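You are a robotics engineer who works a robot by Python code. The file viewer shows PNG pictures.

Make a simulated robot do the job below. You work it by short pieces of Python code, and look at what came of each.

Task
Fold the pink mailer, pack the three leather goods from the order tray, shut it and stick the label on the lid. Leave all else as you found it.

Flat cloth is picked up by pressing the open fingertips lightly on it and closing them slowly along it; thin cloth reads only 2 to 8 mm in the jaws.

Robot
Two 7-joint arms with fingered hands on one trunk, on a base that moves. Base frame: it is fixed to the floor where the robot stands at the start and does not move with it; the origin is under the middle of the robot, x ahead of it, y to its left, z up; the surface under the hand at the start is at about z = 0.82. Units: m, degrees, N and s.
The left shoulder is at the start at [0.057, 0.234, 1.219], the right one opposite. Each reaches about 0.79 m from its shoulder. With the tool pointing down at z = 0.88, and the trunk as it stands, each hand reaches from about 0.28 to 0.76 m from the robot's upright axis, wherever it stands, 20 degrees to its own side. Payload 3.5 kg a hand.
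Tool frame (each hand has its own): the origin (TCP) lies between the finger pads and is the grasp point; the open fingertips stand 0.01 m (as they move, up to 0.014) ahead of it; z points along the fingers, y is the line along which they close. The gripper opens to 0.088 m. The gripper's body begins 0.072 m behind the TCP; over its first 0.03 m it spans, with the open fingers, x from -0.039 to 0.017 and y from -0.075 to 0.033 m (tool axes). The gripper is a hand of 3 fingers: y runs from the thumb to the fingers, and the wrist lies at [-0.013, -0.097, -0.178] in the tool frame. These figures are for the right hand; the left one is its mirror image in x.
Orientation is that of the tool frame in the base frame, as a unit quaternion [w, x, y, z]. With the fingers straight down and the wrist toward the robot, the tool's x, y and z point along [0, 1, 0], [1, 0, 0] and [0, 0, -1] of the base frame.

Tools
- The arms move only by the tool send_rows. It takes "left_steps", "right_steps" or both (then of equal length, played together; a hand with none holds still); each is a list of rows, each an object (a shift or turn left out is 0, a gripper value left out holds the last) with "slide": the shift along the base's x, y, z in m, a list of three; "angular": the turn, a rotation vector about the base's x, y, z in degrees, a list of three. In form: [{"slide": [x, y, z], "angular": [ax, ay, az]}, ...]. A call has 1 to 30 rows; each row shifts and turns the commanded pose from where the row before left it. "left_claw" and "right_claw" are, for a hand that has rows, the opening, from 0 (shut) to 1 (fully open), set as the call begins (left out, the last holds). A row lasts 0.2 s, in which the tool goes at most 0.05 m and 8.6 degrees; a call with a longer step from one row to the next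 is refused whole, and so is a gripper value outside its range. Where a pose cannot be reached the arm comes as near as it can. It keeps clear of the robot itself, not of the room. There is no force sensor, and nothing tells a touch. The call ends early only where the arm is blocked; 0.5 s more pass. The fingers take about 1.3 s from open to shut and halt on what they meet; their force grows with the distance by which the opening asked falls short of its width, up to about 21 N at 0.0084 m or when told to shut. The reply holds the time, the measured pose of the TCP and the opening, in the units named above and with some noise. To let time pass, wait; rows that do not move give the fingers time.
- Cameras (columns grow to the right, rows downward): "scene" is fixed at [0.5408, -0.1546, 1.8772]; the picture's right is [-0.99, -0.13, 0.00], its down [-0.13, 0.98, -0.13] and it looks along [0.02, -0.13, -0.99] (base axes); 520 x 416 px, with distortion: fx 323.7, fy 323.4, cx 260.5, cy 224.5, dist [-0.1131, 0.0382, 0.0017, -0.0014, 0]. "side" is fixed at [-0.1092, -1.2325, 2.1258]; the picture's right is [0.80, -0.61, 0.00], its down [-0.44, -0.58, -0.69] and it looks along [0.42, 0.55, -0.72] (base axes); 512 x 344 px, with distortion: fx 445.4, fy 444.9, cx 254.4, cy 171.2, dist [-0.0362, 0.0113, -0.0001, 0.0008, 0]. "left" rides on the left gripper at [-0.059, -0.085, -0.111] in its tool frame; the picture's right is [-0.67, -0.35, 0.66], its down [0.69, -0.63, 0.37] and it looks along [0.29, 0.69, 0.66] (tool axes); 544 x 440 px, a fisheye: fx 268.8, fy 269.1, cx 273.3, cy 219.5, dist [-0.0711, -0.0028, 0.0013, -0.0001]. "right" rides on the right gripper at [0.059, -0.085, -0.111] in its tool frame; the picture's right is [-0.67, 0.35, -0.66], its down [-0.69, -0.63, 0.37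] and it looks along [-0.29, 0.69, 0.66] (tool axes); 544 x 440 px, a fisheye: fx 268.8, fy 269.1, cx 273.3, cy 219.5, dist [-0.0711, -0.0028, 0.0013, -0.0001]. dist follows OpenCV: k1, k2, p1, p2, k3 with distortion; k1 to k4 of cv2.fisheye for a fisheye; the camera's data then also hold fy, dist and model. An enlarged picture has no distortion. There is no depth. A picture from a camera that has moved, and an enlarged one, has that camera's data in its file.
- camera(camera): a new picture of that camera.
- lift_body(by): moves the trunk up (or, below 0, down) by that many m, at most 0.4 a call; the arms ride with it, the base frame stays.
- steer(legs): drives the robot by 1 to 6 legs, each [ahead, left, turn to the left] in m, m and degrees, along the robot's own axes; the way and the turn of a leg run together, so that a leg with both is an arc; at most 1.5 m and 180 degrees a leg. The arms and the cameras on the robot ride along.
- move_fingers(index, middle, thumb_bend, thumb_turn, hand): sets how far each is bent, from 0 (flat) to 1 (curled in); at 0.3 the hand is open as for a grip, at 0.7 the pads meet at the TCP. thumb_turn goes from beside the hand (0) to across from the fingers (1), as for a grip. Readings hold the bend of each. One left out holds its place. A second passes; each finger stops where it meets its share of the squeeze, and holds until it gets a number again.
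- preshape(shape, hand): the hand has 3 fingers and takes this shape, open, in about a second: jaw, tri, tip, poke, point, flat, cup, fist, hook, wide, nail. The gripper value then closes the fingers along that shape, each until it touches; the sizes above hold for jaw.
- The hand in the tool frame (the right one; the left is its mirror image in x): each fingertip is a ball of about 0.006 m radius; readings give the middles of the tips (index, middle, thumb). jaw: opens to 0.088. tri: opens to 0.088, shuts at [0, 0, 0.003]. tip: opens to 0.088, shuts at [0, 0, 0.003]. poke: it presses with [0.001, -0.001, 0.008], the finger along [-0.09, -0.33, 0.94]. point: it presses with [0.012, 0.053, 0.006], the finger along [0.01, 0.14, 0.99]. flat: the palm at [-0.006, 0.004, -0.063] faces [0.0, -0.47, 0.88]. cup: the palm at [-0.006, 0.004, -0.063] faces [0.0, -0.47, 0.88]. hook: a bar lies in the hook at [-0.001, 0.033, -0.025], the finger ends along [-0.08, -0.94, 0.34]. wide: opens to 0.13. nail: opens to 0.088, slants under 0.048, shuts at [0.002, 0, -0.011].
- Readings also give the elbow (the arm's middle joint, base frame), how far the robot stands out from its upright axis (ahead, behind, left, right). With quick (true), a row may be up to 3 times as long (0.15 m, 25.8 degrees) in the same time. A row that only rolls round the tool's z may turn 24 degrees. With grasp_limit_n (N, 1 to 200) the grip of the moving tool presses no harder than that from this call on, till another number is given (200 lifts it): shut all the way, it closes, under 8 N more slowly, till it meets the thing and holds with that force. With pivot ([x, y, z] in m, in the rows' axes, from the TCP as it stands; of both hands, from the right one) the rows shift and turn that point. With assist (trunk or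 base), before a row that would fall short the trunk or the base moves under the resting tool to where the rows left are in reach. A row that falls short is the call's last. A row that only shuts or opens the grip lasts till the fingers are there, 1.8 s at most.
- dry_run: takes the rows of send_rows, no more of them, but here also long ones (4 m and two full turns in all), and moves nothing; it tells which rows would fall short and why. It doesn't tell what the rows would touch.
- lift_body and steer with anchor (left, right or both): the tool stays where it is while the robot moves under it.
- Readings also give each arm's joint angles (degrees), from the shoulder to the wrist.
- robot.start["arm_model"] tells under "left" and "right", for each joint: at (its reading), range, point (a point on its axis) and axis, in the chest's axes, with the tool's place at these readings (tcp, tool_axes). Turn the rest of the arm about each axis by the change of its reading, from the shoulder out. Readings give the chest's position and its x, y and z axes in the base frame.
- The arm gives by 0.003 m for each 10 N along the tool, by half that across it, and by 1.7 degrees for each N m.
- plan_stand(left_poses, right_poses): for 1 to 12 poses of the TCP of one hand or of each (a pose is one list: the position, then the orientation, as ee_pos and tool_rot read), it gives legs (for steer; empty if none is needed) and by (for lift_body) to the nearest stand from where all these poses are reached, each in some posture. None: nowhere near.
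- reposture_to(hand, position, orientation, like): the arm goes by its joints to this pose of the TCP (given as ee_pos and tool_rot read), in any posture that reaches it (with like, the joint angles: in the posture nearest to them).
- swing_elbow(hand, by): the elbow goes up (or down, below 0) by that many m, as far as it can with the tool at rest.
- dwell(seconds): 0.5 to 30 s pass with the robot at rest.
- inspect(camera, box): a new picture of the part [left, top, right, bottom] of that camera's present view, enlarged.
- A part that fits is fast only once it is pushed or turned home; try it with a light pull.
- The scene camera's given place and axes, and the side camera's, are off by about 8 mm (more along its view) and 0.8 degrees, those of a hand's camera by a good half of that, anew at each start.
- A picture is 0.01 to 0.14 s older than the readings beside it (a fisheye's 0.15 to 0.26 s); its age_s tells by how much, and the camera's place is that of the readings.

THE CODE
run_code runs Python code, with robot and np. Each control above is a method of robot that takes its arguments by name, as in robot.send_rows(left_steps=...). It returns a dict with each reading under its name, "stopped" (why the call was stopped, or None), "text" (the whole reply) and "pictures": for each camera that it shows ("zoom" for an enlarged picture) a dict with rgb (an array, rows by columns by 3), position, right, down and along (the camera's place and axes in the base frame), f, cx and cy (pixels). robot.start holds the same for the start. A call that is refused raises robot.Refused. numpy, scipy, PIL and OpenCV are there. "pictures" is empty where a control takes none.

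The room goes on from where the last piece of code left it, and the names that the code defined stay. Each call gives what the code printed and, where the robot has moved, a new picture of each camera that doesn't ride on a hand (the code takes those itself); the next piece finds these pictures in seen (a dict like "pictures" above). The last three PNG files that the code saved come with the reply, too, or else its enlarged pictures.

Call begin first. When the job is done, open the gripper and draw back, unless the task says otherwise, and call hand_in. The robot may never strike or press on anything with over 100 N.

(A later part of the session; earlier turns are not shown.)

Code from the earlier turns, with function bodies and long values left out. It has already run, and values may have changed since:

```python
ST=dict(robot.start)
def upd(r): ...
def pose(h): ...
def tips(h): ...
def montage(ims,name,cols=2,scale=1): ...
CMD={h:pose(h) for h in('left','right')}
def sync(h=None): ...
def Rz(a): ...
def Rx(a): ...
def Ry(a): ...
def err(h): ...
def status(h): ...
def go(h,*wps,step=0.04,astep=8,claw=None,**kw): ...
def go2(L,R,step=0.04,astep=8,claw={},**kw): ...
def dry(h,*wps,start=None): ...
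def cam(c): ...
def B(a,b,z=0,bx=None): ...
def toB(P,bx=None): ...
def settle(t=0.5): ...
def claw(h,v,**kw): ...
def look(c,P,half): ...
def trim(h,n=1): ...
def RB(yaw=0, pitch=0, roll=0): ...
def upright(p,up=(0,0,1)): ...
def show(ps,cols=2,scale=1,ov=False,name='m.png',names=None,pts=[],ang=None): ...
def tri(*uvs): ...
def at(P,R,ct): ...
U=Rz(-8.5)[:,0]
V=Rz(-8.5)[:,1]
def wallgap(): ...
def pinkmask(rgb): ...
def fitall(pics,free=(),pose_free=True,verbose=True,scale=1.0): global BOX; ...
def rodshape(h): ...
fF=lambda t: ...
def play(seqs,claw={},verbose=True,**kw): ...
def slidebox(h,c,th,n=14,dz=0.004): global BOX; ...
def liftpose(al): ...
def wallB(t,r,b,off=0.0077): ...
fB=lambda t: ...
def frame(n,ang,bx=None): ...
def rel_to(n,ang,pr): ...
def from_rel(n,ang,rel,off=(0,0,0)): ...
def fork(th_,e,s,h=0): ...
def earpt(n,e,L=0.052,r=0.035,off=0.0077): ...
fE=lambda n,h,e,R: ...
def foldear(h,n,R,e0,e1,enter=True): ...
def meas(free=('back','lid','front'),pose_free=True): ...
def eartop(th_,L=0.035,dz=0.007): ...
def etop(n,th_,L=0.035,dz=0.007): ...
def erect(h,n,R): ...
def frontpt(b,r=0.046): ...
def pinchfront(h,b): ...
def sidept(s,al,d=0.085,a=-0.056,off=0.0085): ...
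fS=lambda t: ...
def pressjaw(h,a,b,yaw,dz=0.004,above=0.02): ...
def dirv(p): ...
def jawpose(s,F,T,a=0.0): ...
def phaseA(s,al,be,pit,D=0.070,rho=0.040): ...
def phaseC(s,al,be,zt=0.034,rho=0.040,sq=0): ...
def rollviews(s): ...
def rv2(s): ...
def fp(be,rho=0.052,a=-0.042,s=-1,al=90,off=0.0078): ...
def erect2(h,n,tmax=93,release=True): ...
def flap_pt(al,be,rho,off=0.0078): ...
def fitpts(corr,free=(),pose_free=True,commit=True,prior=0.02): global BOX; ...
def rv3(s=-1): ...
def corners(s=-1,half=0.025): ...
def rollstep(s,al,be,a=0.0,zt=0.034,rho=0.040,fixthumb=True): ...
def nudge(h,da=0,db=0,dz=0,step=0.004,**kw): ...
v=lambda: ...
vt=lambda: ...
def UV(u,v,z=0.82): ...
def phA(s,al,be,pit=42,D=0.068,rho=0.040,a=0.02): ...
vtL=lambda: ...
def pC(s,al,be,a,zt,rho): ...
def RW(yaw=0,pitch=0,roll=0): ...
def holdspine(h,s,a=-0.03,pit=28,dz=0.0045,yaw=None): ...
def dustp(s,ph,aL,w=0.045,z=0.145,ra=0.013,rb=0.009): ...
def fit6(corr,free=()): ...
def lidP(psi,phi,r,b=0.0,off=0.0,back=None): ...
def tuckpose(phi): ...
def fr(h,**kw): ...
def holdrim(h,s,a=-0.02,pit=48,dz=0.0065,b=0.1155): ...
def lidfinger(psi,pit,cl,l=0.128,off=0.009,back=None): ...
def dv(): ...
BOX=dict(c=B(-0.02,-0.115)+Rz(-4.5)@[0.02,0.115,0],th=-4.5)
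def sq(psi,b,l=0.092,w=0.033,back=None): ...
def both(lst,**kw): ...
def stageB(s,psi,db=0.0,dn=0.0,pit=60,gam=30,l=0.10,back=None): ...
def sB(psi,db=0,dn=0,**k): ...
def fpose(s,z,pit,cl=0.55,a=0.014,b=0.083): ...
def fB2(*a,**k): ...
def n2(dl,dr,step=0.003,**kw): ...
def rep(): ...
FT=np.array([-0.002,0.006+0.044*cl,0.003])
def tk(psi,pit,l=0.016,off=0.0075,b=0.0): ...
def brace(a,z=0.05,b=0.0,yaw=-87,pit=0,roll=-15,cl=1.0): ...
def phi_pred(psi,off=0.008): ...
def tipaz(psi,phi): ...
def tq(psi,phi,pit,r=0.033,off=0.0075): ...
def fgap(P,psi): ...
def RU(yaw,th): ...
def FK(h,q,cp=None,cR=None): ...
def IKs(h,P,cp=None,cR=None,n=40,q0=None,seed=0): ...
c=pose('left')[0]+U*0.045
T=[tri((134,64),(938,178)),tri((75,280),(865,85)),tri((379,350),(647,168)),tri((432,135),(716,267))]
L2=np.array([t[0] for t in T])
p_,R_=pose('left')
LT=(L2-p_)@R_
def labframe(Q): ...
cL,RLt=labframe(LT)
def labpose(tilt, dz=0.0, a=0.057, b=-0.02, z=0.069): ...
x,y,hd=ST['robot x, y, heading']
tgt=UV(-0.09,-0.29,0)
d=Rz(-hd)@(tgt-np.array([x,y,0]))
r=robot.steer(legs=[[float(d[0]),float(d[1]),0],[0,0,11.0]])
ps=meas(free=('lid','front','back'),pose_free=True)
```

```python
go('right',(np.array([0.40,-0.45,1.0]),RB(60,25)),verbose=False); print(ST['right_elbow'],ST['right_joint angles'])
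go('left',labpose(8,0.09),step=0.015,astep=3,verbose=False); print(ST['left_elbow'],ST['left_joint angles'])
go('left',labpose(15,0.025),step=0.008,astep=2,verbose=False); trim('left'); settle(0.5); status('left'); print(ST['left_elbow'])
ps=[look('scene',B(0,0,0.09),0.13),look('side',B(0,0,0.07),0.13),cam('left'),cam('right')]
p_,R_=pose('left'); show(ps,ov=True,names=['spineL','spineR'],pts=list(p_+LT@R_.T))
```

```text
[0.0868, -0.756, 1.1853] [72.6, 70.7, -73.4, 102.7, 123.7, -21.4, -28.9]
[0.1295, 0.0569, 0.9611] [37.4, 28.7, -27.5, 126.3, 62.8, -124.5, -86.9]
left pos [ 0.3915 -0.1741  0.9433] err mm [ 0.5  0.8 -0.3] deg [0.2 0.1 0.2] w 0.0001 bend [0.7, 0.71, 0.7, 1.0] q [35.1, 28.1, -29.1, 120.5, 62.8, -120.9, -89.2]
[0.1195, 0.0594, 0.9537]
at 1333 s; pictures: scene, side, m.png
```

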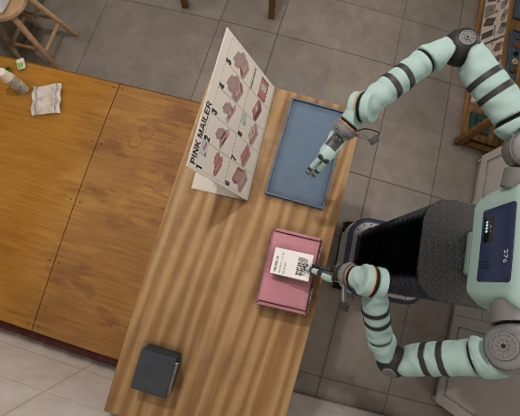

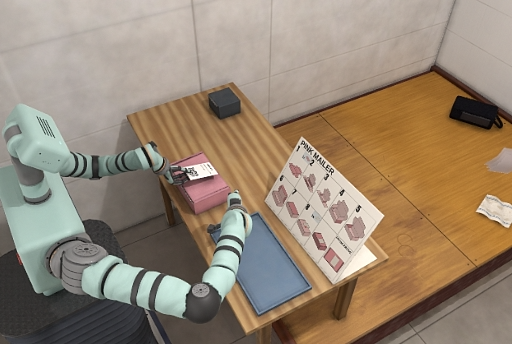

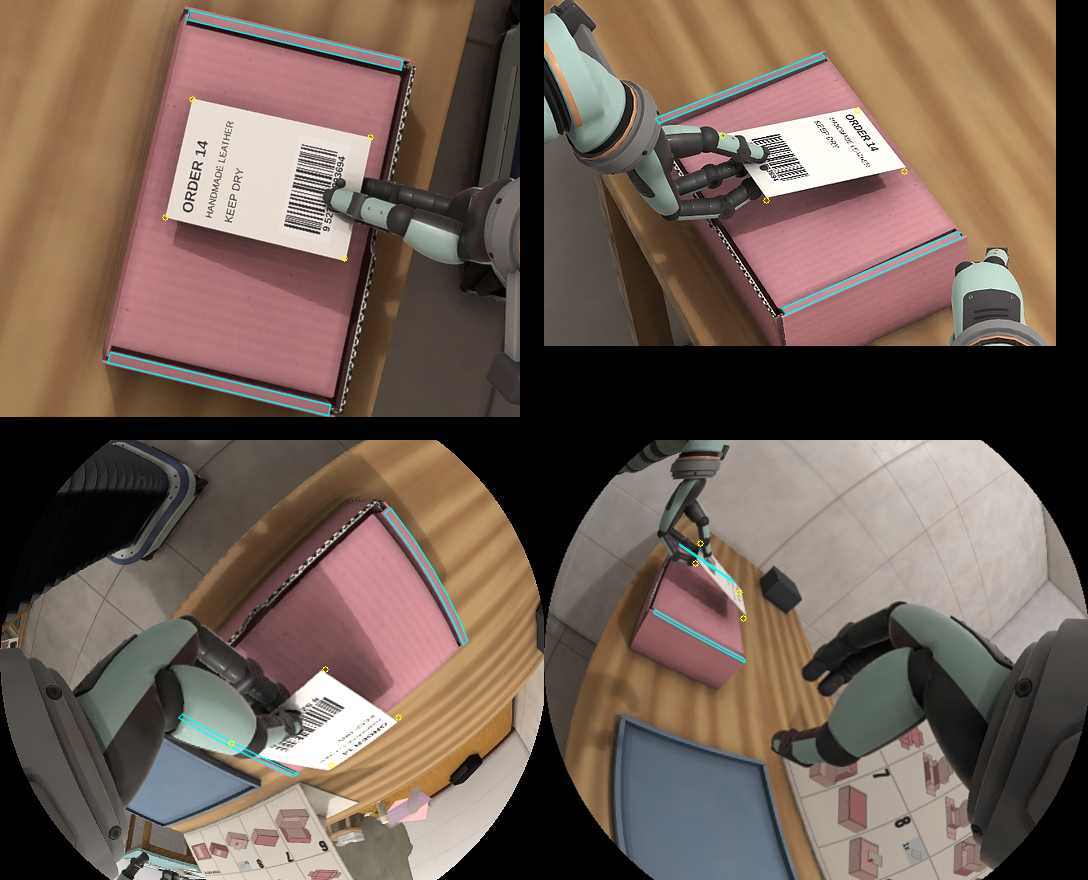

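```python
go('left',labpose(14,0.005),step=0.004,astep=2,verbose=False); settle(0.5); status('left')
ps=[look('scene',B(0,-0.02,0.08),0.09),look('side',B(-0.01,-0.02,0.08),0.075),look('left',B(0.0,-0.02,0.07),0.08),upright(look('right',B(-0.01,-0.02,0.08),0.09))]
show(ps)
```

```text
left pos [ 0.3906 -0.1725  0.923 ] err mm [0.1 2.3 1.2] deg [0.  0.1 0.5] w 0.0001 bend [0.7, 0.71, 0.7, 1.0] q [32.6, 29.0, -31.1, 119.6, 56.7, -113.8, -92.5]
at 1335 s; pictures: scene, side, m.png
```

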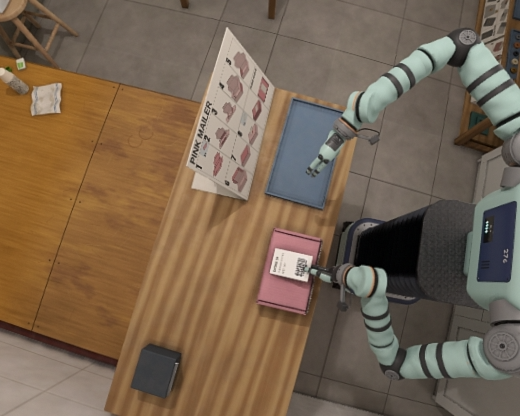

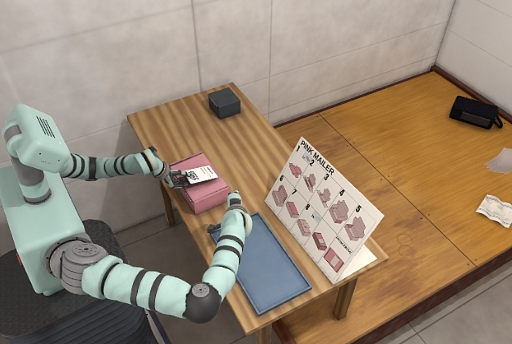

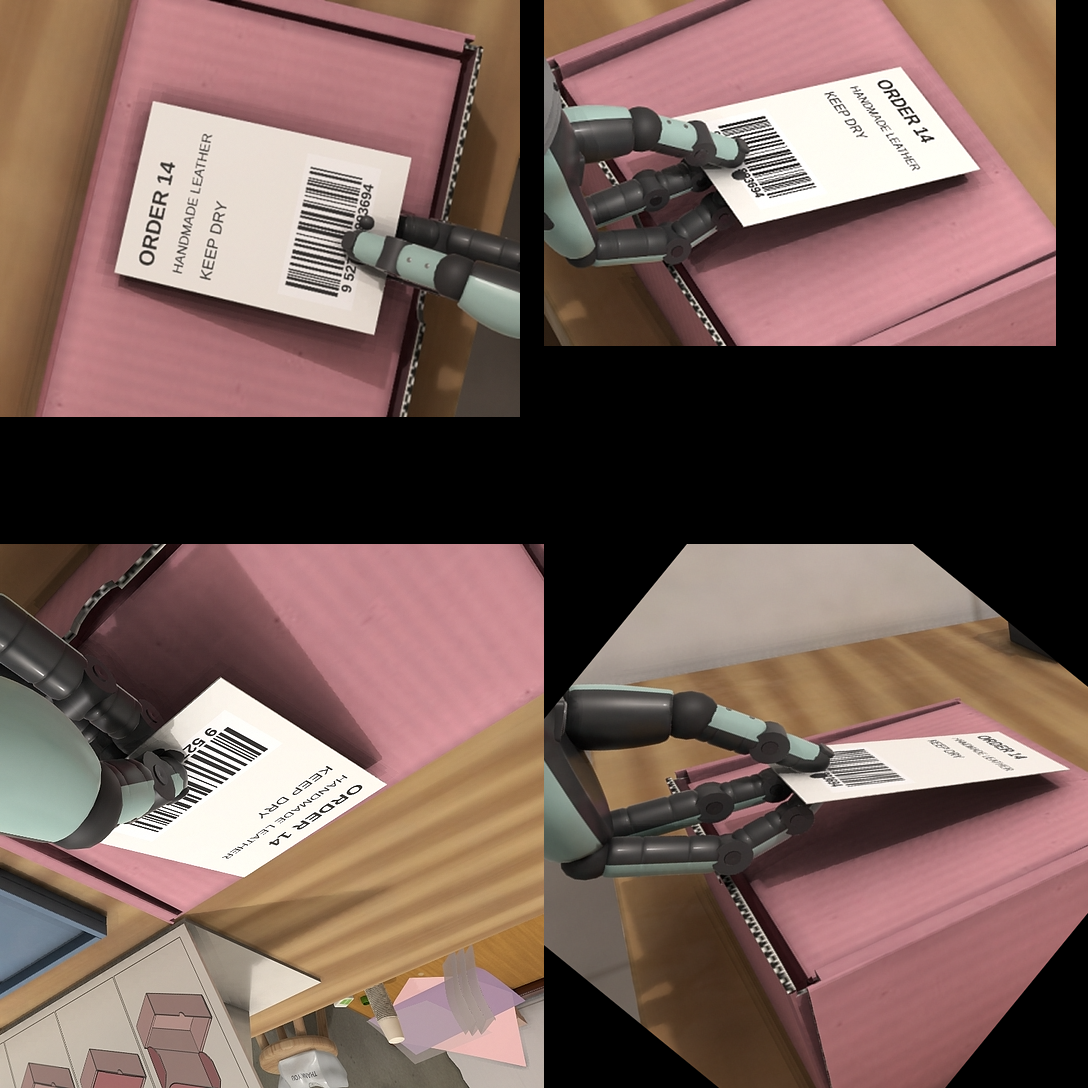

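```python
k=tri((677,248),(735,858)); print('knuckle',toB(k[0]).round(4),k[1])
k=tri((600,245),(590,857)); print('mcp',toB(k[0]).round(4),k[1])
for t in [tri((153,101),(979,169),(1069,768)),tri((115,273),(901,68),(1014,732),(386,785)),tri((374,334),(221,678)),tri((410,157),(744,226),(806,804))]: print(toB(t[0]).round(4),round(t[1],4))
print(toB(tips('left')).round(4))
```

```text
knuckle [-0.0772 -0.0344  0.0848] 0.0007727660693264041
mcp [-0.1129 -0.0361  0.1053] 0.0036797663932291464
[ 0.0567 -0.0551  0.0815] 0.0014
[0.0586 0.0186 0.0776] 0.005
[-0.0546  0.0191  0.1032] 0.0017
[-0.0538 -0.0552  0.1061] 0.0017
[[-0.044  -0.0117  0.0999]
 [-0.0448 -0.0258  0.0998]
 [-0.0431 -0.017   0.1076]]
at 1335 s; pictures: none, as the robot has not moved
```

```python
P=CMD['left']; Rb=Rz(BOX['th'])
Rn=Rb@Ry(2.7)@Rx(1.0)@Rb.T@P[1]
go('left',(P[0]+Rb@np.array([0.002,-0.002,-0.005]),Rn),step=0.0015,astep=0.8,verbose=False); settle(0.5); status('left'); print(toB(tips('left')).round(4))
def v4(): return [look('scene',B(0,-0.02,0.08),0.09),look('side',B(-0.01,-0.02,0.08),0.075),look('left',B(0.0,-0.02,0.07),0.08),upright(look('right',B(-0.01,-0.02,0.08),0.09))]
show(v4())
```

```text
left pos [ 0.3907 -0.1753  0.9185] err mm [-1.6  1.7  1.7] deg [ 0.2 -0.2  0.2] w 0.0001 bend [0.7, 0.71, 0.7, 1.0] q [34.0, 28.2, -31.3, 117.8, 59.7, -117.2, -91.2]
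[[-0.0436 -0.0159  0.0951]
 [-0.0454 -0.0283  0.0948]
 [-0.0425 -0.0199  0.103 ]]
at 1337 s; pictures: scene, side, m.png
```

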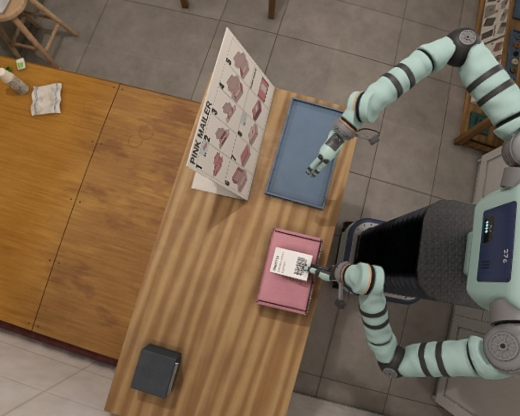

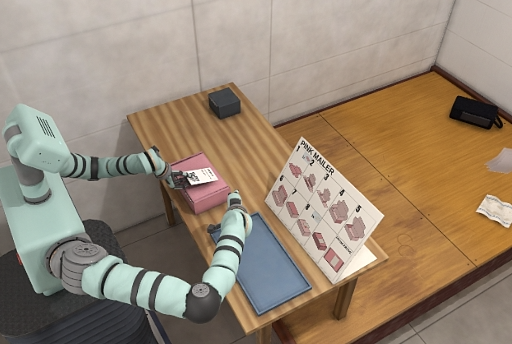

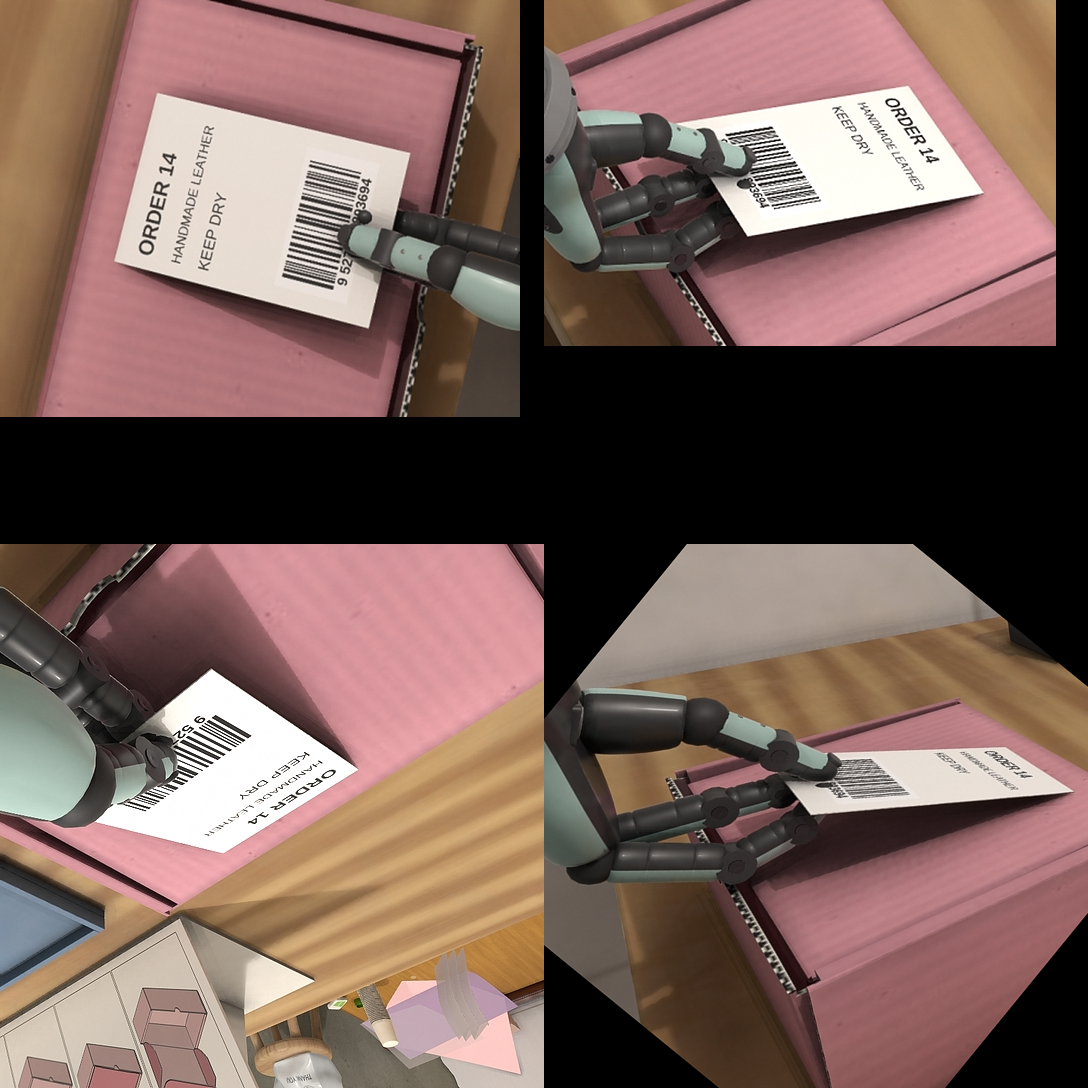

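```python
r=robot.move_fingers(thumb_bend=0.62,hand='left'); upd(r); settle(0.5); status('left'); print(ST['left_fingertips'])
show(v4())
```

```text
left pos [ 0.3907 -0.1753  0.9185] err mm [-1.6  1.7  1.7] deg [ 0.2 -0.1  0.1] w 0.0001 bend [0.72, 0.71, 0.61, 1.0] q [34.0, 28.2, -31.3, 117.8, 59.7, -117.2, -91.2]
[[-0.0041, -0.004, 0.0014], [0.0087, 0.004, 0.0019], [-0.0018, -0.016, 0.0027]]
at 1338 s; pictures: scene, side, m.png
```

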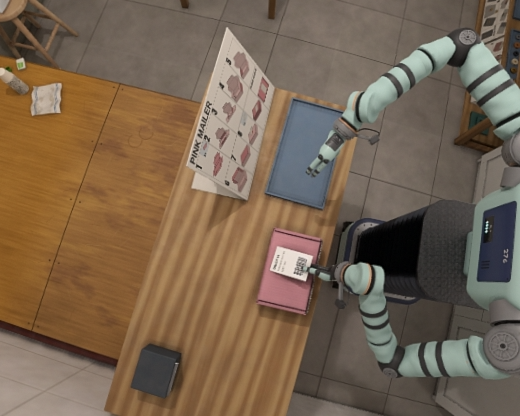

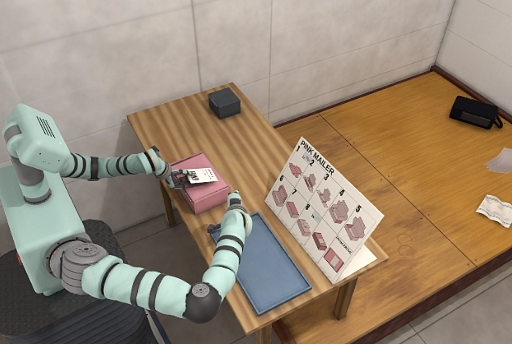

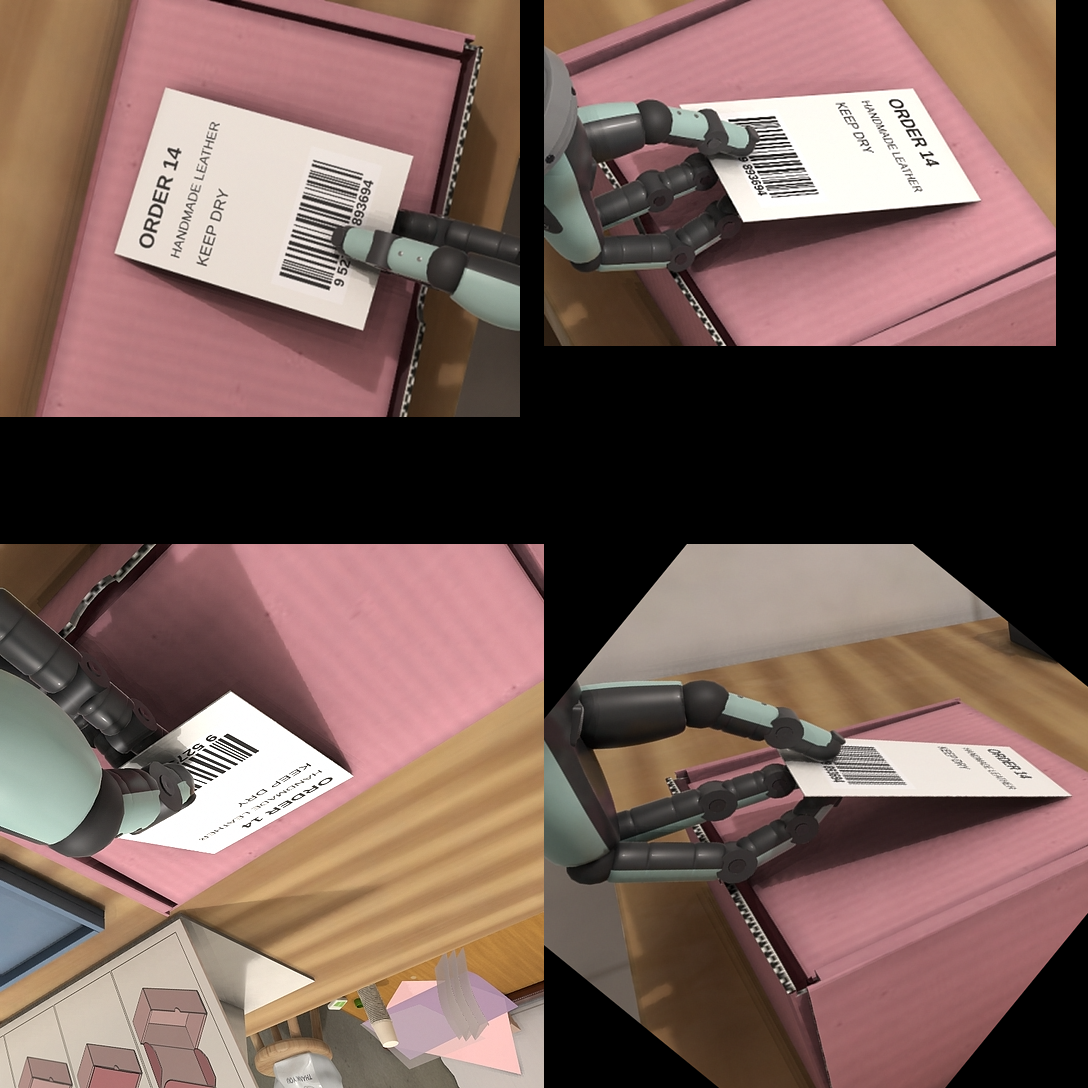

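```python
r=robot.move_fingers(index=0.69,middle=0.70,hand='left'); upd(r)
r=robot.move_fingers(thumb_bend=0.55,hand='left'); upd(r); settle(0.5); print(ST['left_bend'],ST['left_fingertips'])
a=v4()
nudge('left',-0.004,0,0,step=0.002); settle(0.5); print(ST['left_bend'],toB(tips('left')).round(4))
b=v4(); show([a[0],a[3],b[0],b[3]])
```

```text
[0.58, 0.7, 0.56, 1.0] [[-0.0054, 0.0131, 0.0057], [0.0096, 0.0061, 0.0024], [-0.0001, -0.0229, 0.0027]]
[0.58, 0.7, 0.56, 1.0] [[-0.0476 -0.0144  0.0837]
 [-0.0482 -0.0287  0.0926]
 [-0.038  -0.0168  0.1189]]
at 1343 s; pictures: scene, side, m.png
```

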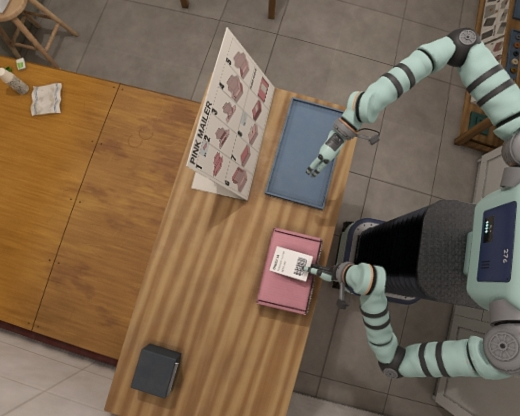

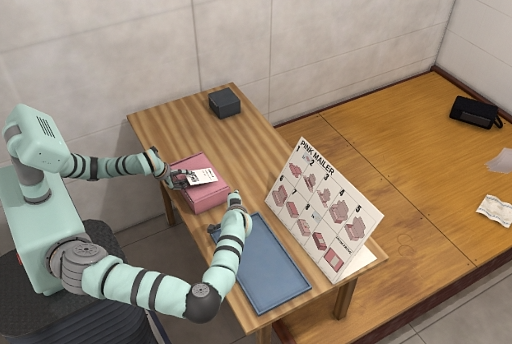

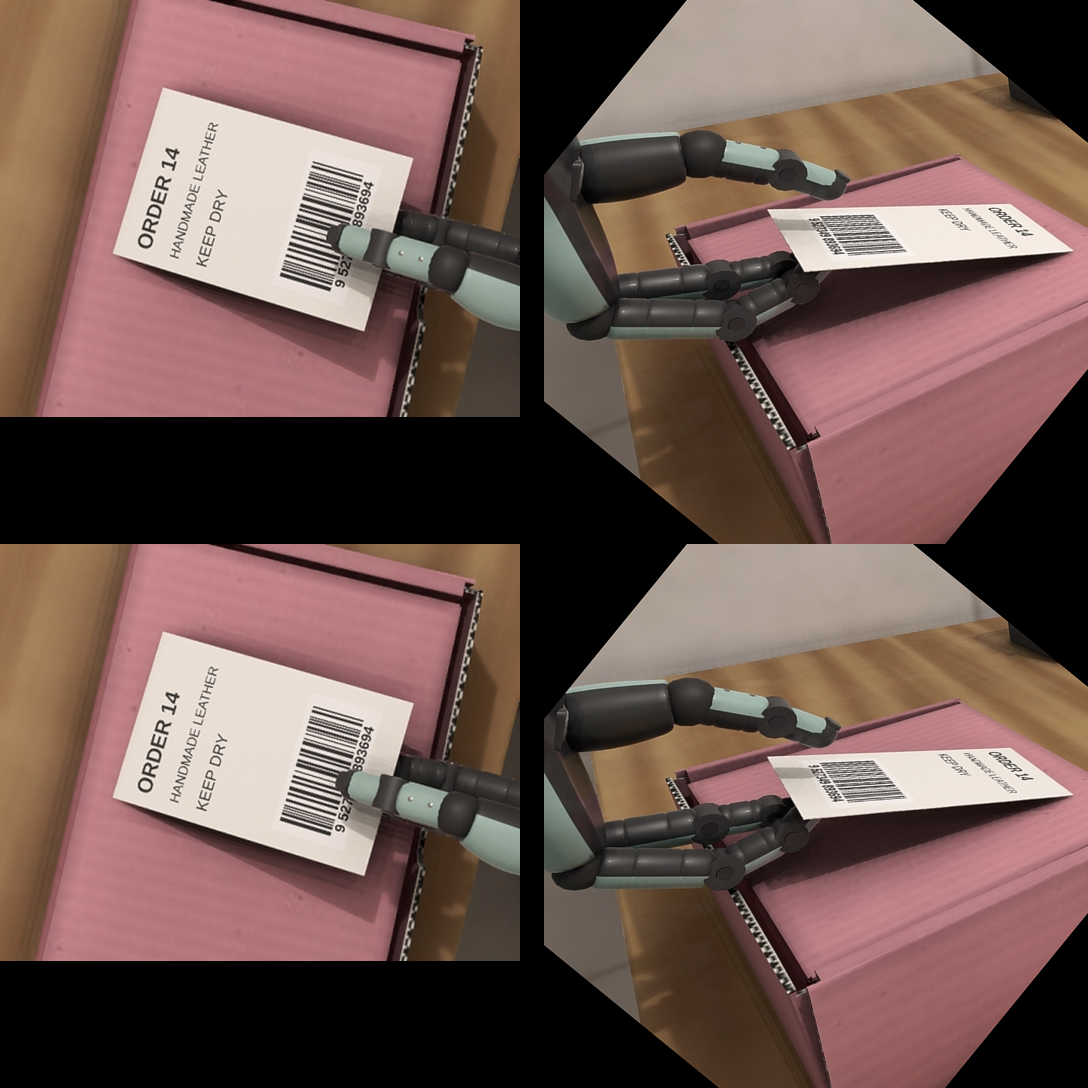

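```python
nudge('left',-0.008,0,0.0,step=0.002); settle(0.5); a=v4()
nudge('left',-0.025,0,0.001,step=0.003); settle(0.8); print(toB(tips('left')).round(4))
b=v4(); show([a[0],a[3],b[0],b[3]])
```

```text
[[-0.0801 -0.0159  0.0832]
 [-0.0801 -0.0304  0.0926]
 [-0.0699 -0.0186  0.1189]]
at 1348 s; pictures: scene, side, m.png
```

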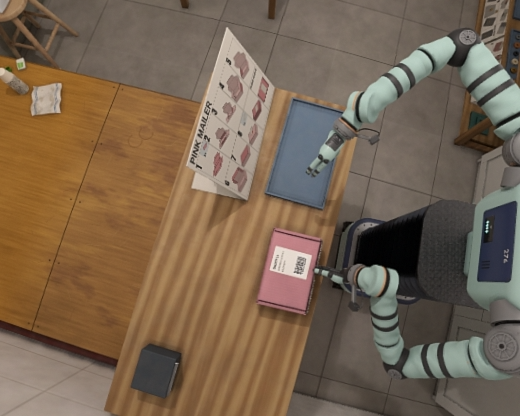

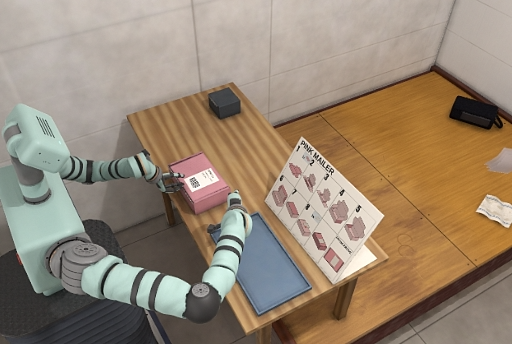

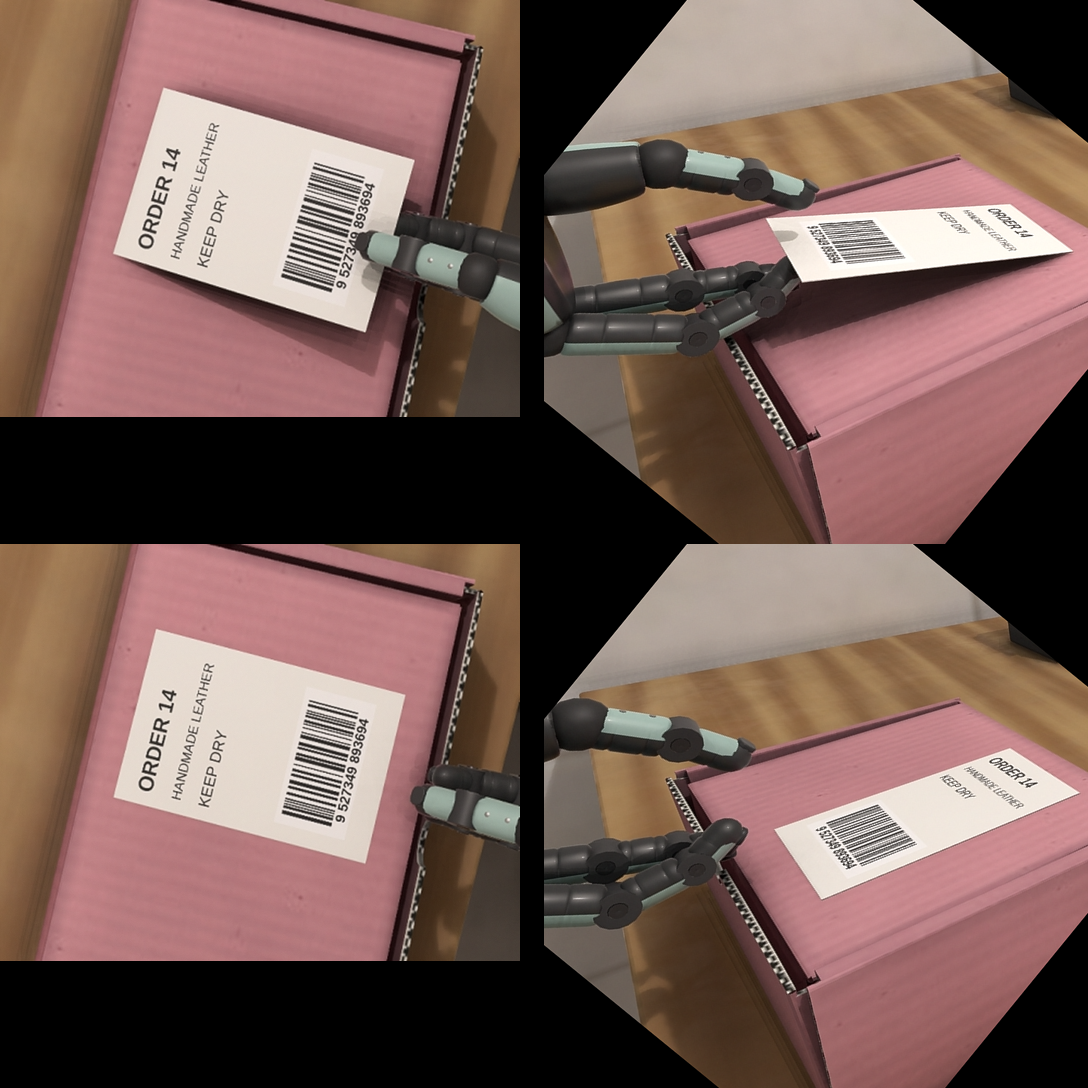

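```python
Q=[tri((156,629),(1079,793)),tri((114,797),(1010,749)),tri((365,862),(775,828)),tri((405,694),(821,898))]
for t in Q: print(toB(t[0]).round(4),round(t[1],4))
nudge('left',-0.02,0,0.02,step=0.01)
go('left',(B(-0.06,0.16,0.20),None),step=0.03,verbose=False); print(ST['left_elbow'],wallgap())
FP=np.array([-0.002,0.006+0.044*0.42,0.003])
def pp(a,b,z): return at(B(a,b,z),RB(45,28),FP)
print(dry('right',pp(0,-0.02,0.16),pp(0,-0.02,0.075),pp(0.045,0.0,0.075),pp(-0.045,-0.04,0.075)))
```

```text
[ 0.0563 -0.0626  0.071 ] 0.0009
[0.0582 0.0127 0.0709] 0.0004
[-0.055   0.0149  0.0684] 0.0006
[-0.0572 -0.0604  0.0682] 0.001
[0.0816, 0.1597, 0.9973] 0.31
every row is in reach
right fingertips at the last pose, as now bent (base frame): [[0.387, -0.189, 0.895], [0.396, -0.201, 0.895], [0.355, -0.221, 0.872]]
at 1351 s; pictures: scene, side
```

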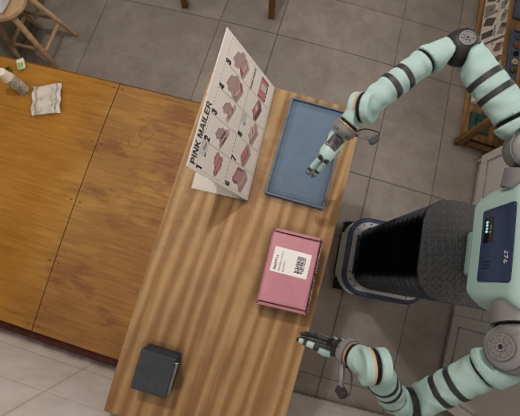

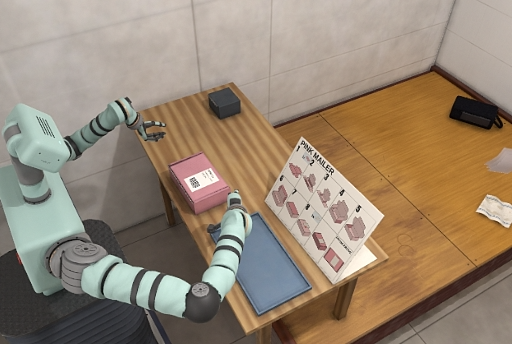

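```python
def pq(a,z,yaw=75): return (B(a,-0.024,z),RB(yaw,0))
print(dry('right',pq(0,0.16),pq(0,0.075),pq(0.04,0.075),pq(-0.04,0.075)))
def press(a,give=2.8,zmin=0.070):
    go('right',pq(a,0.092),step=0.012,verbose=False); trim('right'); settle(0.5); e0=err('right')[0][2]
    z=0.084
    while z>=zmin:
        go('right',pq(a,z),step=0.002,verbose=False); settle(0.5); e=err('right')[0][2]; print(a,round(z,4),round(e,1),end=' | ')
        if e>give: break
        z-=0.002
    settle(1.0); print(toB(tips('right')).round(4).tolist())
go('right',pq(0,0.16),verbose=False)
press(0.0)
show([look('scene',B(0,0,0.07),0.14),look('side',B(0,0,0.06),0.13),cam('left'),cam('right')])
```

```text
right hand would fall short: row 3 (row 3: the arm is stretched; short by 0.007 m and 0.0 degrees; another posture of the arm reaches the last pose; with assist the robot looks for a place from which the rows are in reach)
right fingertips at the last pose, as now bent (base frame): [[0.402, -0.155, 0.892], [0.416, -0.16, 0.892], [0.388, -0.203, 0.892]]
0.0 0.084 0.9 | 0.0 0.082 1.2 | 0.0 0.08 -0.6 | 0.0 0.078 1.1 | 0.0 0.076 2.9 | [[0.0007, 0.0016, 0.0762], [0.0146, -0.0035, 0.0759], [-0.0069, -0.0477, 0.0756]]
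at 1365 s; pictures: scene, side, m.png
```

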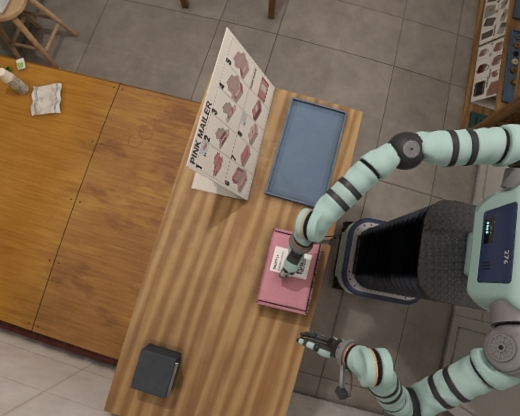

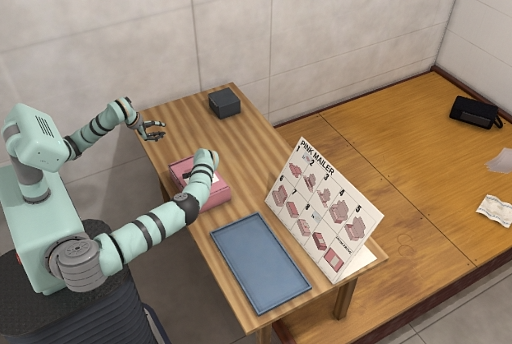

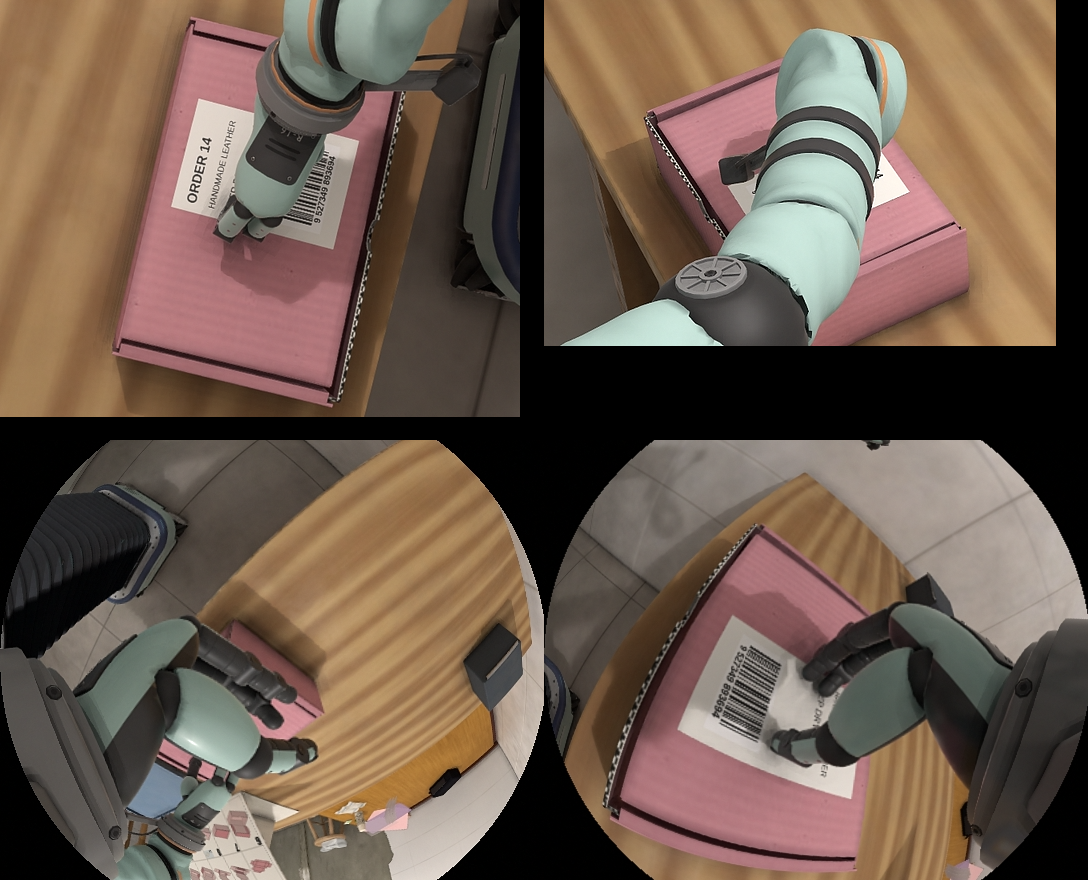

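```python
nudge('right',0,0,-0.0015); settle(1.5); print(err('right')[0].round(1))
go('right',pq(0,0.092),step=0.004,verbose=False)
press(-0.038,give=3.5); go('right',pq(-0.038,0.092),step=0.004,verbose=False)
press(0.03,give=3.5); go('right',pq(0.03,0.092),step=0.004,verbose=False)
go('right',pq(0.0,0.16),step=0.02,verbose=False)
show([look('scene',B(0,0,0.07),0.14),look('side',B(0,0,0.06),0.13),cam('left'),cam('right')])
```

```text
[-0.5  0.3  4.5]
-0.038 0.084 -1.0 | -0.038 0.082 2.2 | -0.038 0.08 0.0 | -0.038 0.078 0.6 | -0.038 0.076 1.6 | -0.038 0.074 3.4 | -0.038 0.072 5.6 | [[-0.036, -0.0007, 0.0749], [-0.0222, -0.0038, 0.0743], [-0.0436, -0.0486, 0.0737]]
0.03 0.084 -0.4 | 0.03 0.082 -0.1 | 0.03 0.08 -1.1 | 0.03 0.078 2.3 | 0.03 0.076 3.9 | [[0.0321, 0.0021, 0.0768], [0.0458, -0.0024, 0.0769], [0.0239, -0.0467, 0.0767]]
at 1396 s; pictures: scene, side, m.png
```

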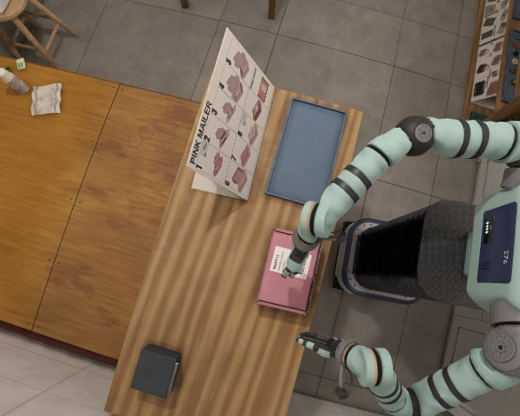

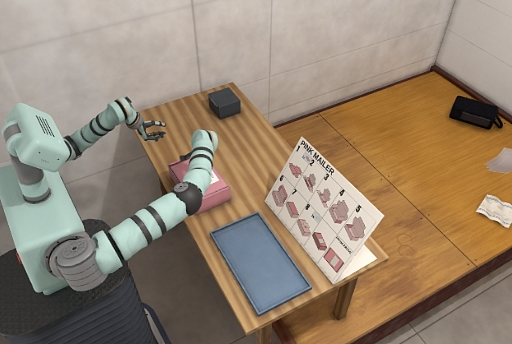

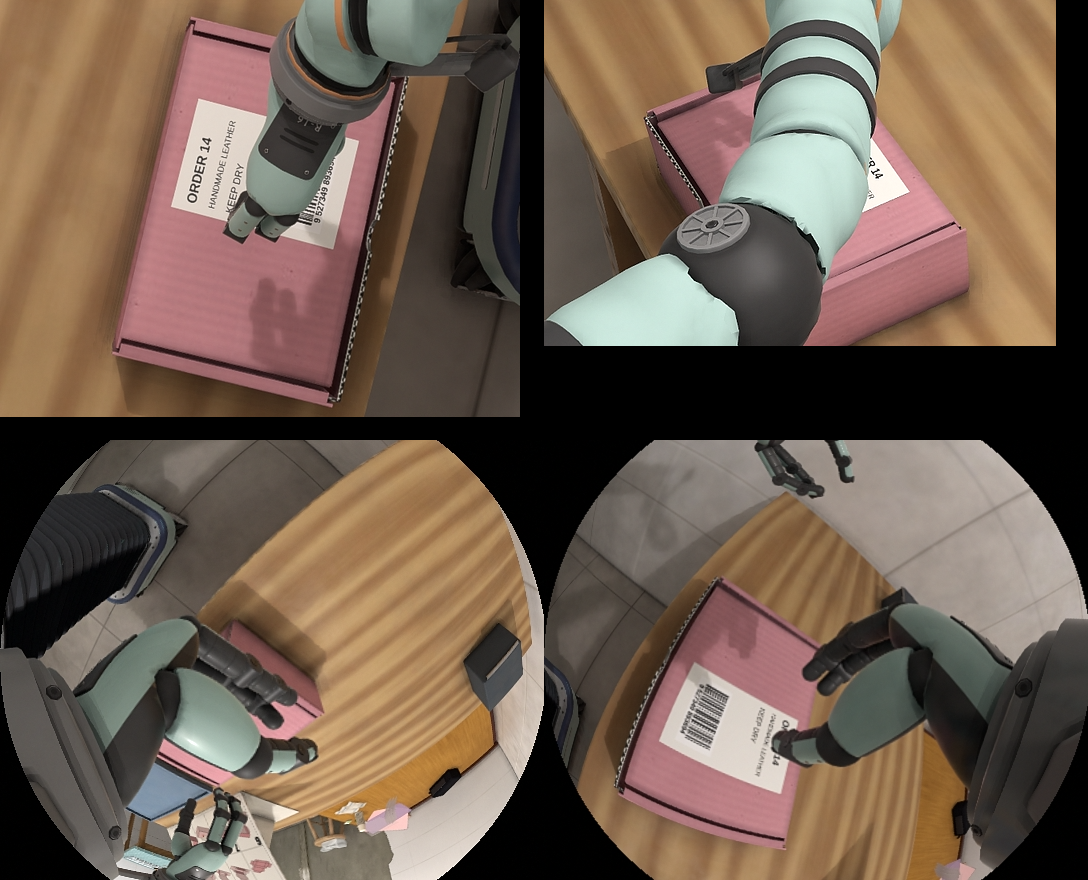

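```python
go2([(B(-0.10,0.22,0.26),None)],[(np.array([0.36,-0.50,1.08]),RB(50,20))],claw={'left':1.0,'right':1.0},step=0.03,verbose=False)
settle(8.0)
for h in('left','right'): status(h)
print(wallgap())
ps=[look('scene',B(0,0,0.07),0.14),look('side',B(0,0,0.04),0.13),upright(look('left',B(0,0,0.04),0.15)),upright(look('right',B(0,0,0.04),0.15))]
show(ps,name='m.png')
s0=robot.start['pictures']; 
montage([s0['scene']['rgb'],cam('scene')['rgb'],s0['side']['rgb'],cam('side')['rgb']],'cmp.png',2,1)
```

```text
left pos [0.3616 0.0695 1.0786] err mm [-1.8  0.9 -1.4] deg [ 0.2 -0.1  0.1] w 0.0802 bend [0.31, 0.3, 0.36, 0.97] q [21.1, 59.4, 16.2, 126.2, 109.9, -127.1, -104.0]
right pos [ 0.3605 -0.499   1.0809] err mm [0.5 1.  0.9] deg [ 0.1  0.1 -0.1] w 0.086 bend [0.3, 0.31, 0.22, 0.97] q [98.1, 87.3, -93.5, 116.3, 112.3, -22.0, -0.1]
0.266
at 1410 s; pictures: scene, side, m.png, cmp.png
```

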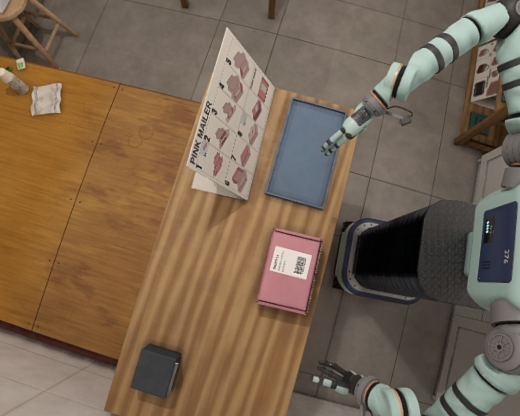

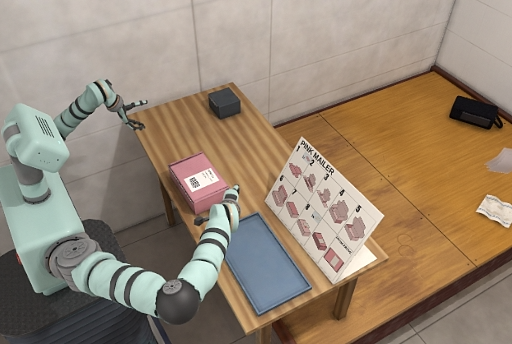

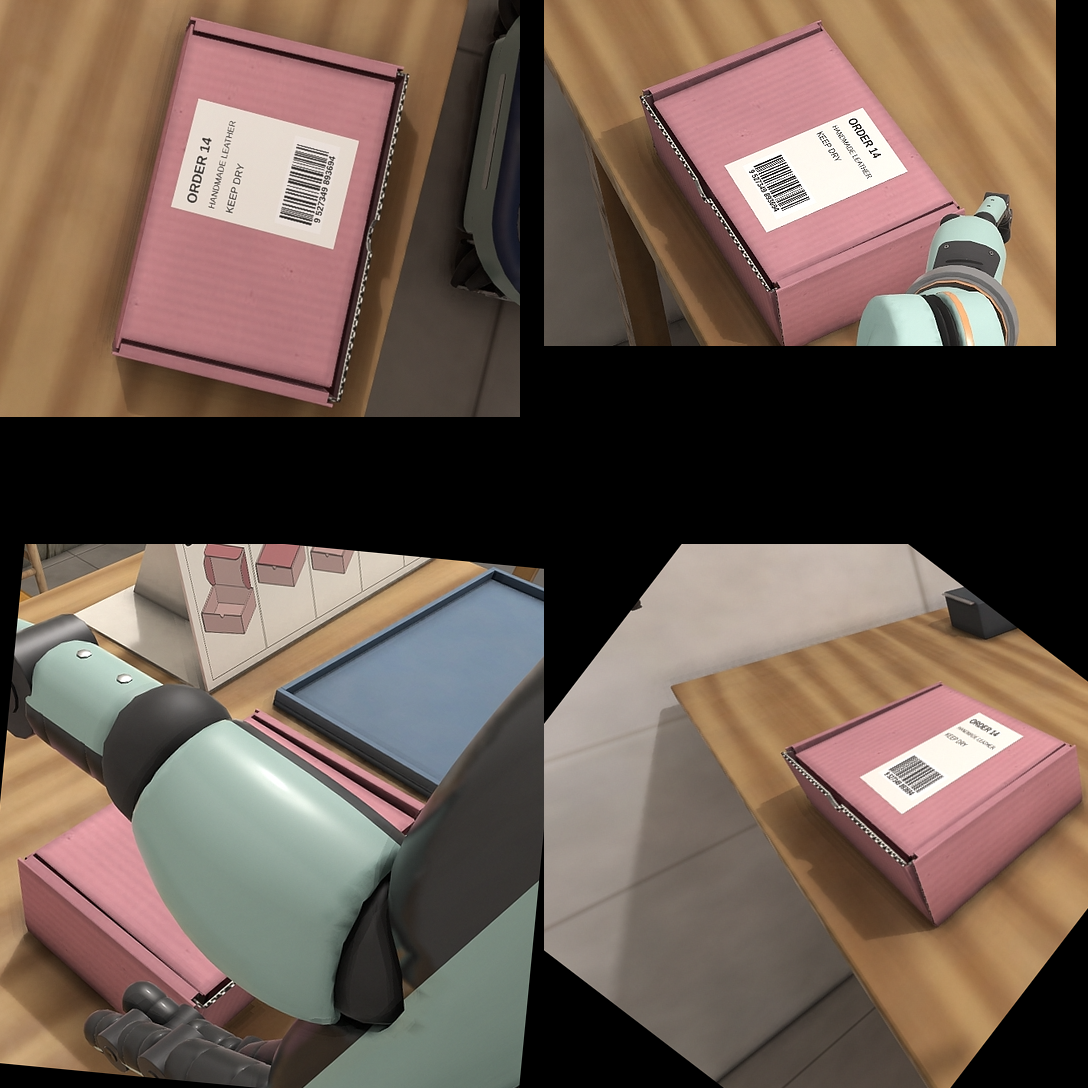

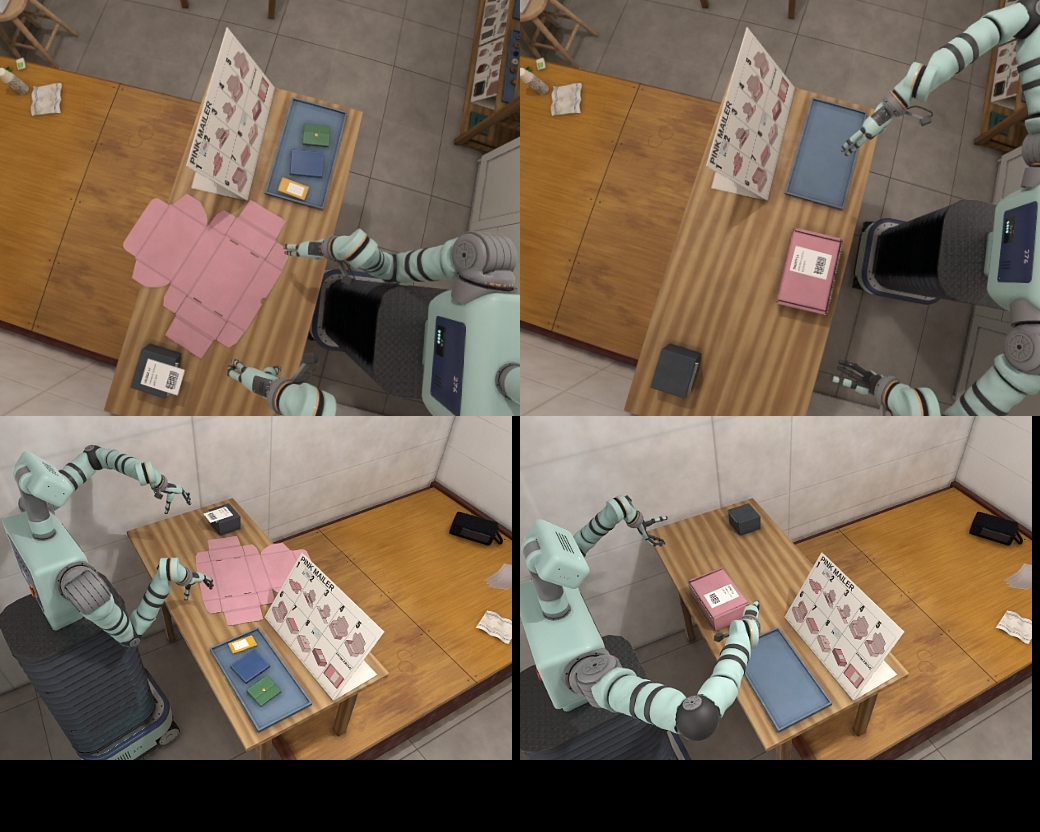

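```python
def pr(z): return (B(-0.005,0.006,z),RB(80,0))
print(dry('right',pr(0.16),pr(0.075)))
b0=look('scene',B(0,0,0.07),0.14)
go('right',pr(0.16),claw=0.6,verbose=False); go('right',pr(0.092),step=0.012,verbose=False); trim('right')
for z in (0.083,0.080,0.078,0.0765):
    go('right',pr(z),step=0.002,verbose=False); settle(0.5); e=err('right')[0][2]; print(z,round(e,1))
    if e>2.5: break
t0=toB(tips('right')); c0=cam('right')
claw('right',0.51,verbose=False,grasp_limit_n=20); settle(1.0); t1=toB(tips('right')); print(t0.round(4),t1.round(4)); c1=cam('right')
go('right',pr(0.10),step=0.004,verbose=False); go('right',pr(0.17),(np.array([0.36,-0.48,1.06]),RB(50,20)),step=0.03,claw=1.0,verbose=False); settle(1.0)
b1=look('scene',B(0,0,0.07),0.14); show([b0,b1,c0,c1])
```

```text
every row is in reach
right fingertips at the last pose, as now bent (base frame): [[0.444, -0.105, 0.893], [0.457, -0.11, 0.891], [0.42, -0.203, 0.894]]
0.083 -1.0
0.08 0.1
0.078 0.7
0.0765 2.8
[[-0.0074  0.0371  0.0756]
 [ 0.006   0.0345  0.0764]
 [-0.0135 -0.0277  0.0764]] [[-0.0087  0.0324  0.0765]
 [ 0.0054  0.0295  0.0762]
 [-0.0124 -0.0242  0.0766]]
at 1435 s; pictures: scene, side, m.png
```

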